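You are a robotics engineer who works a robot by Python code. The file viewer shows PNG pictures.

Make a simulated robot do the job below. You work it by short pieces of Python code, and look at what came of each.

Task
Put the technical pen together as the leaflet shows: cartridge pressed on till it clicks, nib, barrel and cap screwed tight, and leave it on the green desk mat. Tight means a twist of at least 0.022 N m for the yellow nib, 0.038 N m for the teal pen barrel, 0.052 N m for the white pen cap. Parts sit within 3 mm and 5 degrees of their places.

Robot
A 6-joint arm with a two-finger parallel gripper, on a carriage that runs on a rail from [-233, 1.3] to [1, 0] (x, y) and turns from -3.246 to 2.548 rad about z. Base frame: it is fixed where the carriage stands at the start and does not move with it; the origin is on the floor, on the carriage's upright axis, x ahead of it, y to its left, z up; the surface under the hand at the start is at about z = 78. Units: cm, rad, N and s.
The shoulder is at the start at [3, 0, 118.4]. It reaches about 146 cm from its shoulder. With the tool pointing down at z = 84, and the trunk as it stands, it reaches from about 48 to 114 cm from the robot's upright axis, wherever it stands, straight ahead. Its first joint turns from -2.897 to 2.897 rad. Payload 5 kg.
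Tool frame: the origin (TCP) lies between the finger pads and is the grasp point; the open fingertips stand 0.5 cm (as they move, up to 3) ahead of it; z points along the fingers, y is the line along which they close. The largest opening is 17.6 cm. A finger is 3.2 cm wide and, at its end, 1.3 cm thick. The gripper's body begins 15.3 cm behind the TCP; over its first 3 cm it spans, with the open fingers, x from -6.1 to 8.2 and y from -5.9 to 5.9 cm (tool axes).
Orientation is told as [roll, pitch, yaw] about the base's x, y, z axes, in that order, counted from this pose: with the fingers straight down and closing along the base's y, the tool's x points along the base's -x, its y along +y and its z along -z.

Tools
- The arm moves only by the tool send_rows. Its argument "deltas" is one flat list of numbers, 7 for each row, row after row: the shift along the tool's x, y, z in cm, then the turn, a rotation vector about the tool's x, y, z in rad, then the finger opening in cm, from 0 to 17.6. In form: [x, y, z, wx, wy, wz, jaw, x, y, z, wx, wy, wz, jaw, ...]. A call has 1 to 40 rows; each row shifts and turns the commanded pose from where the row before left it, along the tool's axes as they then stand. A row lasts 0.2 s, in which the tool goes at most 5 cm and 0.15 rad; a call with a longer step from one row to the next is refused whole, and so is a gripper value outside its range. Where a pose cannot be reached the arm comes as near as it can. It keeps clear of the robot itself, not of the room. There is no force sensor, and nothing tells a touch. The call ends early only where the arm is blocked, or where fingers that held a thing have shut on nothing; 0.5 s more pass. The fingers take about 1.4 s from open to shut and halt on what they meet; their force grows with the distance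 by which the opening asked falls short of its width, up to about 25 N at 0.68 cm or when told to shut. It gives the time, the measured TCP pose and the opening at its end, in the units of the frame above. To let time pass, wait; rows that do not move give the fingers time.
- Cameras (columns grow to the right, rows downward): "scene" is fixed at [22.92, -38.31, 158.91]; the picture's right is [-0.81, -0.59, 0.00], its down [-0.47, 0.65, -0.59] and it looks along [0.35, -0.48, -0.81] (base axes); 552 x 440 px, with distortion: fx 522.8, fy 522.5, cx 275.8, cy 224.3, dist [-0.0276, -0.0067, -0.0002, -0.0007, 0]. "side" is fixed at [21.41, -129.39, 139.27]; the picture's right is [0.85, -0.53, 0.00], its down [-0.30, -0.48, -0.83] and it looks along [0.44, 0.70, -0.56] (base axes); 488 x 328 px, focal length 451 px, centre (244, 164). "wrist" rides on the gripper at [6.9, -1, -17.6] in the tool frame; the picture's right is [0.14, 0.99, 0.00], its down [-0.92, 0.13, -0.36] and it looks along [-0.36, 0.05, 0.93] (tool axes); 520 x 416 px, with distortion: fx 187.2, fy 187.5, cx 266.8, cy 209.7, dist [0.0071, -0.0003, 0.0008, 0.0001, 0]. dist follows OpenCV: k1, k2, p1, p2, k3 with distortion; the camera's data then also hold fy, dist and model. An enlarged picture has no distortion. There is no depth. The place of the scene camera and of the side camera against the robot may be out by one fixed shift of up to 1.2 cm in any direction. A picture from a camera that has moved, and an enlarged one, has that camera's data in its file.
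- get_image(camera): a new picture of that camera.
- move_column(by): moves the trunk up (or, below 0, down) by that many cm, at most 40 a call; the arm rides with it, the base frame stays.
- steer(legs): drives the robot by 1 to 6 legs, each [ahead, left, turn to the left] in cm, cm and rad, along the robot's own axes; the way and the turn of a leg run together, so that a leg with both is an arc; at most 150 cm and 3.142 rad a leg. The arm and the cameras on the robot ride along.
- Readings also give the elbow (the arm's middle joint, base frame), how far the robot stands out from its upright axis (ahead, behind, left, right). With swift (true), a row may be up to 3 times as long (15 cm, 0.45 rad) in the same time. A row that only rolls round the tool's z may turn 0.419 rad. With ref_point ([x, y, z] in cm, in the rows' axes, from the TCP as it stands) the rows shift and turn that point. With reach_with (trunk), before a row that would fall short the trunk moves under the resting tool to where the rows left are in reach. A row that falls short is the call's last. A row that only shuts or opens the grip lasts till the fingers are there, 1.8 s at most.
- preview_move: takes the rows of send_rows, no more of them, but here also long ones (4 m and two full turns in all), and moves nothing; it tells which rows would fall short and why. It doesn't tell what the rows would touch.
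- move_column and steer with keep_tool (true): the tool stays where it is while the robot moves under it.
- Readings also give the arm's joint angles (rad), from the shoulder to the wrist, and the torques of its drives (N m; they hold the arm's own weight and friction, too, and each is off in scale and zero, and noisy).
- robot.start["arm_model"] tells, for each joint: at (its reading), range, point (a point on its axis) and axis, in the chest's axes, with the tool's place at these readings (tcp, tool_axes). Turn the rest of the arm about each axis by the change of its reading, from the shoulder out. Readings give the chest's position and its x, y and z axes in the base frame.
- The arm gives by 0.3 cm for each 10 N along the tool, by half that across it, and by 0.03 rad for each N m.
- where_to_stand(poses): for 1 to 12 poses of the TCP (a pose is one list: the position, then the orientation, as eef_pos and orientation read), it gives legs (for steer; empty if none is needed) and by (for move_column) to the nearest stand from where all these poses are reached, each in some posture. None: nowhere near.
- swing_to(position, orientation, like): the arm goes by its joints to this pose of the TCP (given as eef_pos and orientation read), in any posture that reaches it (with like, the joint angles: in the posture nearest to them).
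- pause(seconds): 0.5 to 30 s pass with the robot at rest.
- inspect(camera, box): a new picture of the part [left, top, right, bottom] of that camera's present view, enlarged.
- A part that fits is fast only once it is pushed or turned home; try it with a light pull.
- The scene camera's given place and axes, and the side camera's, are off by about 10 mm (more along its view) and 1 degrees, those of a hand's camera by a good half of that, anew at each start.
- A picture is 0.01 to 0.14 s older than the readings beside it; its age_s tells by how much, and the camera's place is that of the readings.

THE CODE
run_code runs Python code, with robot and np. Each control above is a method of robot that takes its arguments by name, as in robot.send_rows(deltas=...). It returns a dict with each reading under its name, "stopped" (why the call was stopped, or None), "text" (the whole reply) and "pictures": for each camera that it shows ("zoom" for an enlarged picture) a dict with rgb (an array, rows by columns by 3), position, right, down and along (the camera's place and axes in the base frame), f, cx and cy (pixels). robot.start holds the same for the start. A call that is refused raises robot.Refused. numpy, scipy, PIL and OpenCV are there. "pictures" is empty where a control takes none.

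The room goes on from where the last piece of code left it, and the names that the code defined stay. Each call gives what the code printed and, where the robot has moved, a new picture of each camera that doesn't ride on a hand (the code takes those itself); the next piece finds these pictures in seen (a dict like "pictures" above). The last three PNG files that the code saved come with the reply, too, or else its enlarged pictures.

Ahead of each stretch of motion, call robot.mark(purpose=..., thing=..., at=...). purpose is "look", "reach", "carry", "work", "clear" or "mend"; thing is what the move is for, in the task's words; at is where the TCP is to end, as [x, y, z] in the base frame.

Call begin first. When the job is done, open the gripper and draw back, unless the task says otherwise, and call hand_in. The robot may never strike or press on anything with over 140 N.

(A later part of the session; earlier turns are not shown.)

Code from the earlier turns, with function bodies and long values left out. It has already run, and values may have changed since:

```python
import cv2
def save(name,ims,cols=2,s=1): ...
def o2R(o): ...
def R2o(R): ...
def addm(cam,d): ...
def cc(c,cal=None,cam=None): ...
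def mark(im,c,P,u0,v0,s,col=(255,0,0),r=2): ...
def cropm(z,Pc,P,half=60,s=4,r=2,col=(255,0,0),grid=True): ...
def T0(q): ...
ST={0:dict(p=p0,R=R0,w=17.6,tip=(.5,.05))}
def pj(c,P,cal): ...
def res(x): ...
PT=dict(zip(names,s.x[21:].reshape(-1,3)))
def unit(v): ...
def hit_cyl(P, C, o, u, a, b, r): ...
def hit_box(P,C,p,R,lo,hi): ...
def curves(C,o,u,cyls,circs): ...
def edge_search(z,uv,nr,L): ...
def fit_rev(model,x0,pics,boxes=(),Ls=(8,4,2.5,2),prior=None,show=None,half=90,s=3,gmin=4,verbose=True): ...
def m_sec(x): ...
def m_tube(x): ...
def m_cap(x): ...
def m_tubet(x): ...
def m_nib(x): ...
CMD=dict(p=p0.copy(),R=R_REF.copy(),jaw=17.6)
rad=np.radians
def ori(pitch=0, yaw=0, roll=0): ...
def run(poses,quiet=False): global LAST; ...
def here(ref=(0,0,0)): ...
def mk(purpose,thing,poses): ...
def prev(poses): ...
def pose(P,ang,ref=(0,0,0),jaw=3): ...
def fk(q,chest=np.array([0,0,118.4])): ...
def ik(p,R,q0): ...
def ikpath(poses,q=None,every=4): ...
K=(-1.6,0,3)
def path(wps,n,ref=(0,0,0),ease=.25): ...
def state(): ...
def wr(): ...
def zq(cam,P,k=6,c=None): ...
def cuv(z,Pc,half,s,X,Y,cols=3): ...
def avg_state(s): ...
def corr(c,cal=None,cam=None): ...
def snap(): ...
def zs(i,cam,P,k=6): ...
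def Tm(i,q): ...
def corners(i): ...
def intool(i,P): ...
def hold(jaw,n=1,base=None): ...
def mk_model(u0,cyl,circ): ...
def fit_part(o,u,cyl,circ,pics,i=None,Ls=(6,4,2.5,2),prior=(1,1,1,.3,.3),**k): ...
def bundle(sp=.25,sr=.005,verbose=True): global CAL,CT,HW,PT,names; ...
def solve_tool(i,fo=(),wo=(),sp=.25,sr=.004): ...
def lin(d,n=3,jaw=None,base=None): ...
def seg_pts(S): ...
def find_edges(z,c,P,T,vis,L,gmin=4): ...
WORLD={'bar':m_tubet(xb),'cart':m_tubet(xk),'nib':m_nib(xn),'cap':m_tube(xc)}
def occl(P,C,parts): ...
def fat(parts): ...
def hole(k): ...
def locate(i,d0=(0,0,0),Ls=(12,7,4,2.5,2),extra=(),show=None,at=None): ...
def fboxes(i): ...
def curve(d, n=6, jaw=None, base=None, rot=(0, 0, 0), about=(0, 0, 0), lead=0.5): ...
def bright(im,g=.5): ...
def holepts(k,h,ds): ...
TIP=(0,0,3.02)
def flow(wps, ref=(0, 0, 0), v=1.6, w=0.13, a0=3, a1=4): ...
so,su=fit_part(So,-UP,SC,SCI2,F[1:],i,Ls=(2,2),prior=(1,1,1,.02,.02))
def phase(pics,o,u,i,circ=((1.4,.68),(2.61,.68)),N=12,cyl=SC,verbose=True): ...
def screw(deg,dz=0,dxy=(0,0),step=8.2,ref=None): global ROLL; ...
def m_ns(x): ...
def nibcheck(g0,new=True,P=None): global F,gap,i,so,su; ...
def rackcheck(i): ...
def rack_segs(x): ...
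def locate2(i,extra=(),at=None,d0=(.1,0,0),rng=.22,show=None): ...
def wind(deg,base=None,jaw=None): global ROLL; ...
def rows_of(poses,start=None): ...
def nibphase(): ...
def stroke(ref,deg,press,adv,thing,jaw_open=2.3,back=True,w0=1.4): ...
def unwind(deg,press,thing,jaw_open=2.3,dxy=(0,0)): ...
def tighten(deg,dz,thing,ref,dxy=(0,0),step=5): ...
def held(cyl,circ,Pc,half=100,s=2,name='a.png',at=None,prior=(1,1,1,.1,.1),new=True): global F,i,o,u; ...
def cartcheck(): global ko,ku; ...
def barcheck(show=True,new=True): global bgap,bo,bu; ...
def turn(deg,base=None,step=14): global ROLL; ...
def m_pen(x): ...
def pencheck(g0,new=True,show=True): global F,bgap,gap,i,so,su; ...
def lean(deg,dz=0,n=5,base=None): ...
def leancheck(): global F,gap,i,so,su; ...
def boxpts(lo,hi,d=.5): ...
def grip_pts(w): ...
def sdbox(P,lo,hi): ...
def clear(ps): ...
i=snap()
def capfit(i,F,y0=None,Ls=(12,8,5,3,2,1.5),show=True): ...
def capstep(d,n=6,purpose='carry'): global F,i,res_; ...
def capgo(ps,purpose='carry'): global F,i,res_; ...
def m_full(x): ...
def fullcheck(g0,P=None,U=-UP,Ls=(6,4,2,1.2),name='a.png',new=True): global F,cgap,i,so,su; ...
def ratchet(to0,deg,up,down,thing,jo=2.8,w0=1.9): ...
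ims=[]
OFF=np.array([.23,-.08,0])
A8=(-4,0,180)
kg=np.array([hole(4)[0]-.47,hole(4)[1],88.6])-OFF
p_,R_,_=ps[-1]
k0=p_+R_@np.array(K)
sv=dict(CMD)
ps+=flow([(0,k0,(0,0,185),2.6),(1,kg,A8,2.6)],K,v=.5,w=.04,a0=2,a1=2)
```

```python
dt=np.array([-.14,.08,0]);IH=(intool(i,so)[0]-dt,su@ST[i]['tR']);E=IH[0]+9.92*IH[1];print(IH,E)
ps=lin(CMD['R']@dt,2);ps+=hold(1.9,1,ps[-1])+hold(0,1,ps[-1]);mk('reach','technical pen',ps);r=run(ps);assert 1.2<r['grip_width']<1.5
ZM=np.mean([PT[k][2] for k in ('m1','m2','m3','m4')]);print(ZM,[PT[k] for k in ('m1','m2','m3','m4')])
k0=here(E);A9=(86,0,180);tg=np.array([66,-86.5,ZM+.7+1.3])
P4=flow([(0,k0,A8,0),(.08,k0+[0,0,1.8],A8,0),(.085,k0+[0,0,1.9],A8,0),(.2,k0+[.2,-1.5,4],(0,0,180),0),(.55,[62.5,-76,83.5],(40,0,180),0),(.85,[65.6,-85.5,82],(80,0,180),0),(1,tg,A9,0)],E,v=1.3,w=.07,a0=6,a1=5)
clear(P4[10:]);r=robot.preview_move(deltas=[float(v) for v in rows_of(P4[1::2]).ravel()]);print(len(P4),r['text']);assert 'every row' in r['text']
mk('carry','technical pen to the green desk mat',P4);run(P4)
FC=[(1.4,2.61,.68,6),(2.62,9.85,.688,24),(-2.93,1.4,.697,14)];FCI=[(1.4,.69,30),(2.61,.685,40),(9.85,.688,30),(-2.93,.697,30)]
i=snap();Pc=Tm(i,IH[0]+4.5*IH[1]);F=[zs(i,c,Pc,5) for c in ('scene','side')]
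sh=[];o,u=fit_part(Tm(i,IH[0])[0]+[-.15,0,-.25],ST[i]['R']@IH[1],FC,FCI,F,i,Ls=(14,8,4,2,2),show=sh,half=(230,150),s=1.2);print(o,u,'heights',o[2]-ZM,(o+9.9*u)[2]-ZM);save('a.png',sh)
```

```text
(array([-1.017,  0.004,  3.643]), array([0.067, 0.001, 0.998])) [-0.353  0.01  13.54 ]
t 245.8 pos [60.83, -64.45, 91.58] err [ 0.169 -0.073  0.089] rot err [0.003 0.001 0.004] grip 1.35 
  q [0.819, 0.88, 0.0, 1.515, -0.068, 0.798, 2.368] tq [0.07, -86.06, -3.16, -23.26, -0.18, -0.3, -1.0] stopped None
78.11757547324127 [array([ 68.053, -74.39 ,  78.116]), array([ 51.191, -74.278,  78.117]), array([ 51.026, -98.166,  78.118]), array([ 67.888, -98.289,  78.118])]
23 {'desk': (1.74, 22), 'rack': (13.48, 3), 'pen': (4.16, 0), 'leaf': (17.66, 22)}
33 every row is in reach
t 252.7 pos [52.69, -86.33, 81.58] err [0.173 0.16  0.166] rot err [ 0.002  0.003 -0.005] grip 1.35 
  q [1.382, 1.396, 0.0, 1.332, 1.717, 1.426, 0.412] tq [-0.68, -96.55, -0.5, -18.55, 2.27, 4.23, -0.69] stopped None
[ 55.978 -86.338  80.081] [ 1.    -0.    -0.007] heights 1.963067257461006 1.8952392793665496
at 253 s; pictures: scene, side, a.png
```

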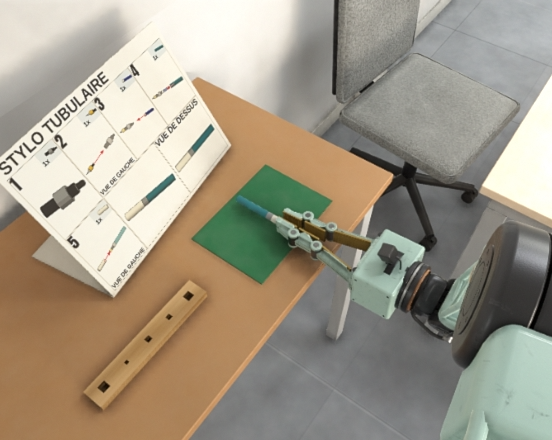

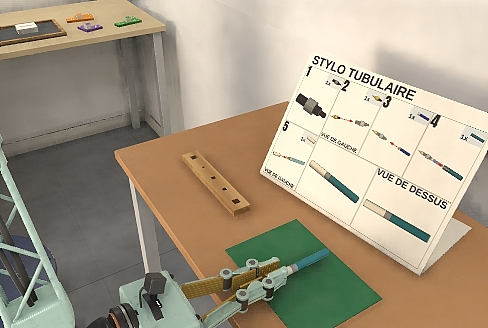

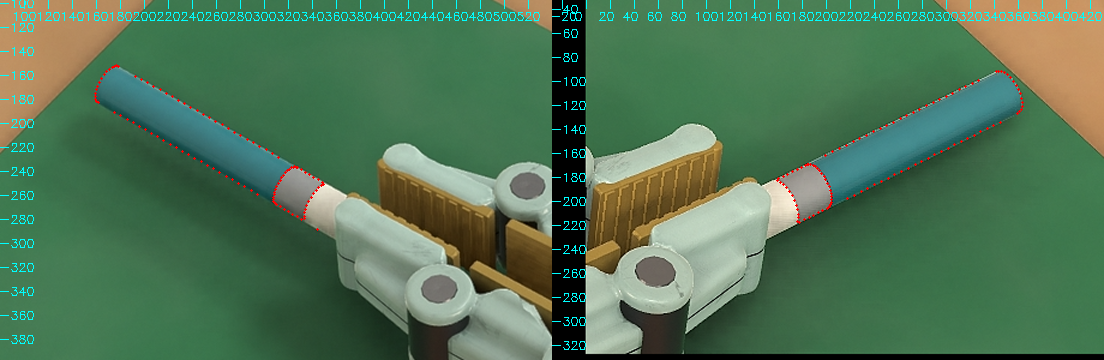

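```python
ps=lin([0,0,-1.22],8);ps+=hold(0,1,ps[-1])+hold(1.65,2,ps[-1])+hold(2.8,1,ps[-1]);mk('carry','technical pen to the green desk mat',ps);run(ps)
i=snap();F=[zs(i,c,o+4*u-[0,0,1.25],5) for c in ('scene','side')]
sh=[];o,u=fit_part(o-[0,0,1.25],[1,0,0],FC,FCI,F,i,Ls=(10,6,4,2,2),show=sh,half=(230,150),s=1);print(o,u,'heights',o[2]-ZM,(o+9.9*u)[2]-ZM);save('a.png',sh)
```

```text
t 256.0 pos [52.61, -86.58, 80.38] err [ 0.093 -0.09   0.186] rot err [ 0.003  0.003 -0.001] grip 2.84 
  q [1.382, 1.417, 0.0, 1.307, 1.716, 1.428, 0.417] tq [-0.72, -95.56, -1.96, -17.07, 2.35, 3.93, -0.7] stopped None
[ 55.971 -86.467  78.837] [1.    0.002 0.   ] heights 0.719160585641248 0.7194527378237439
at 256 s; pictures: scene, side, a.png
```

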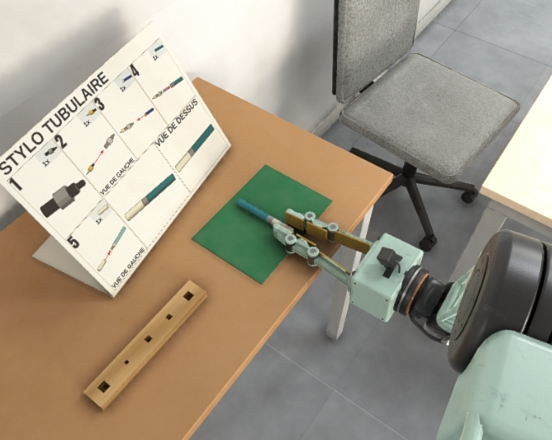

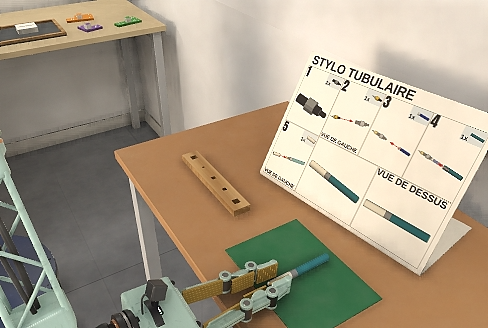

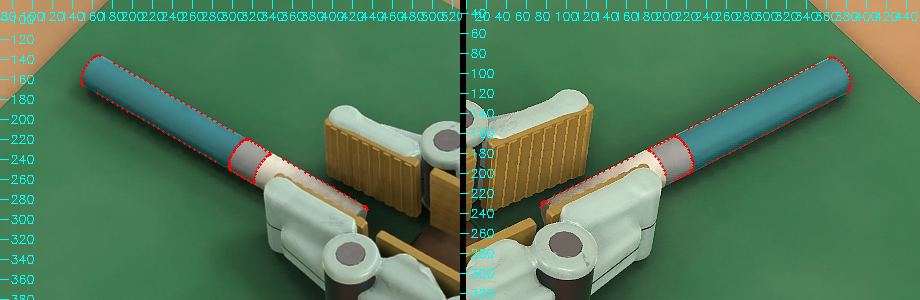

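```python
k0=here(TIP)
ps=flow([(0,k0,A9,2.8),(.2,k0+[-.6,0,3],A9,4),(1,k0+[-9,0,17],(78,0,180),17.6)],TIP,v=2,a0=4,a1=4);clear(ps[2:])
mk('clear','technical pen',ps);run(ps)
i=snap();F=[zs(i,c,o+3.5*u,5.5) for c in ('scene','side')]
o,u=fit_part(o,u,FC,FCI,F,i,Ls=(6,4,2,2));print(o,u,'ends',o-3*u,o+9.9*u)
def m_len(x): return np.array(x[:3]),u,[(1.4,2.61,.68,6),(2.62,x[4],.688,24),(x[3],1.4,.697,14)],[(1.4,.69,30),(2.61,.685,40),(x[4],.688,40),(x[3],.697,40)]
fit_rev(m_len,[*o,-2.93,9.85],F,fboxes(i),(3,2,2));rackcheck(i)
print('leaflet corner',[np.abs(zs(i,'scene',PT['l1'])['rgb'].astype(int).mean())>0])
save('a.png',F,2,1.3);save('b.png',[cropm(zs(i,c,PT['l1']),PT['l1'],PT['l1'][None],40,4) for c in ('scene','side')])
```

```text
12 {'desk': (2.68, 0), 'rack': (16.34, 1), 'pen': (16.69, 6), 'leaf': (18.31, 0)}
t 259.3 pos [43.69, -86.52, 97.71] err [ 0.114 -0.03   0.098] rot err [-0.001 -0.004 -0.002] grip 17.57 
  q [1.477, 1.107, 0.0, 1.527, 1.552, 1.346, 0.518] tq [-1.29, -89.73, -2.7, -19.34, 2.49, 3.43, -0.74] stopped None
[ 55.979 -86.466  78.823] [1.    0.002 0.   ] ends [ 52.979 -86.471  78.823] [ 65.879 -86.449  78.824]
n [176, 169] med 0.37 x [ 55.976 -86.466  78.824  -2.911   9.857]
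rack shift [-0.001  0.008  0.   ]
leaflet corner [np.True_]
at 259 s; pictures: scene, side, a.png, b.png
```

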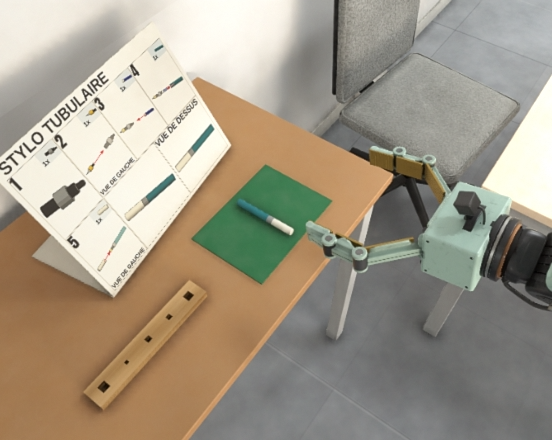

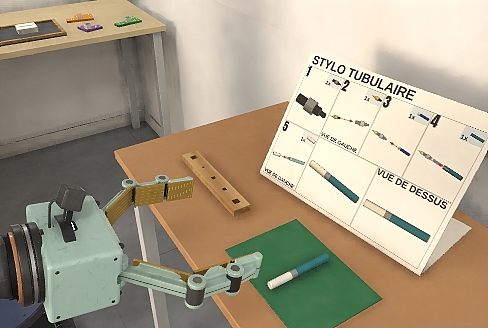

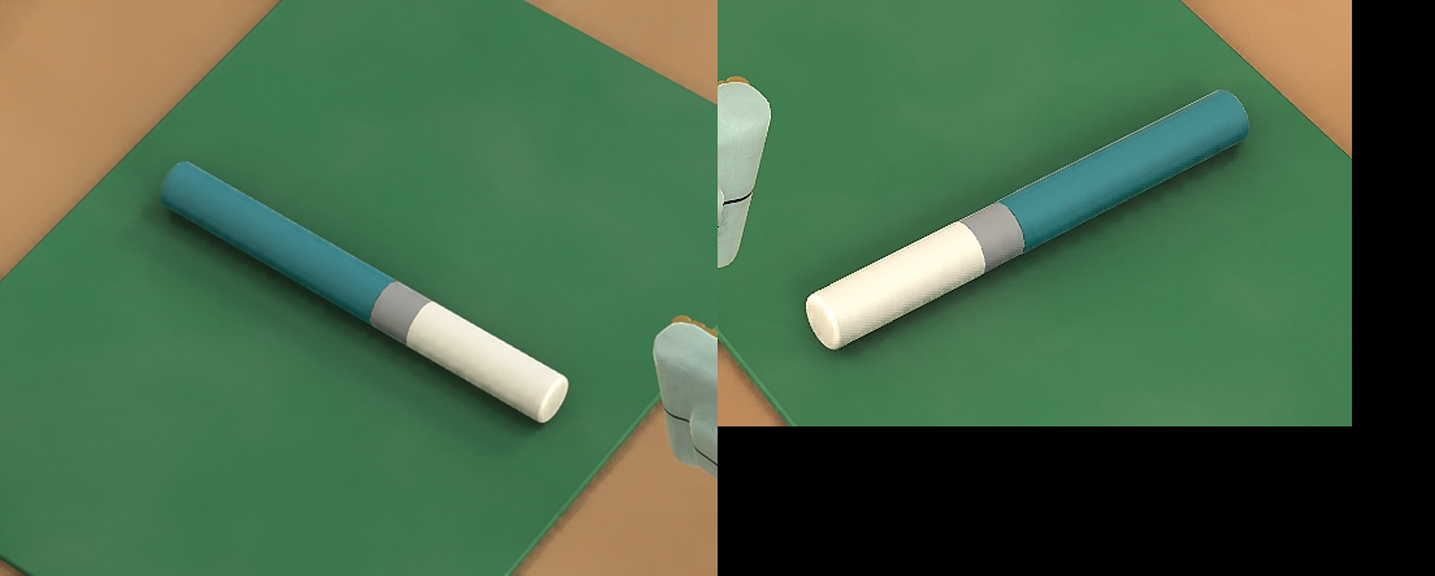

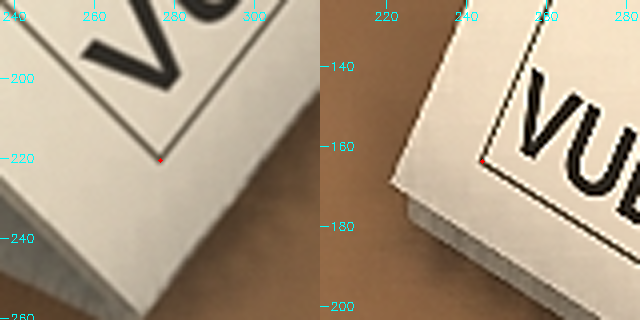

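Request:
hand_in()

```text
Handed in.
```

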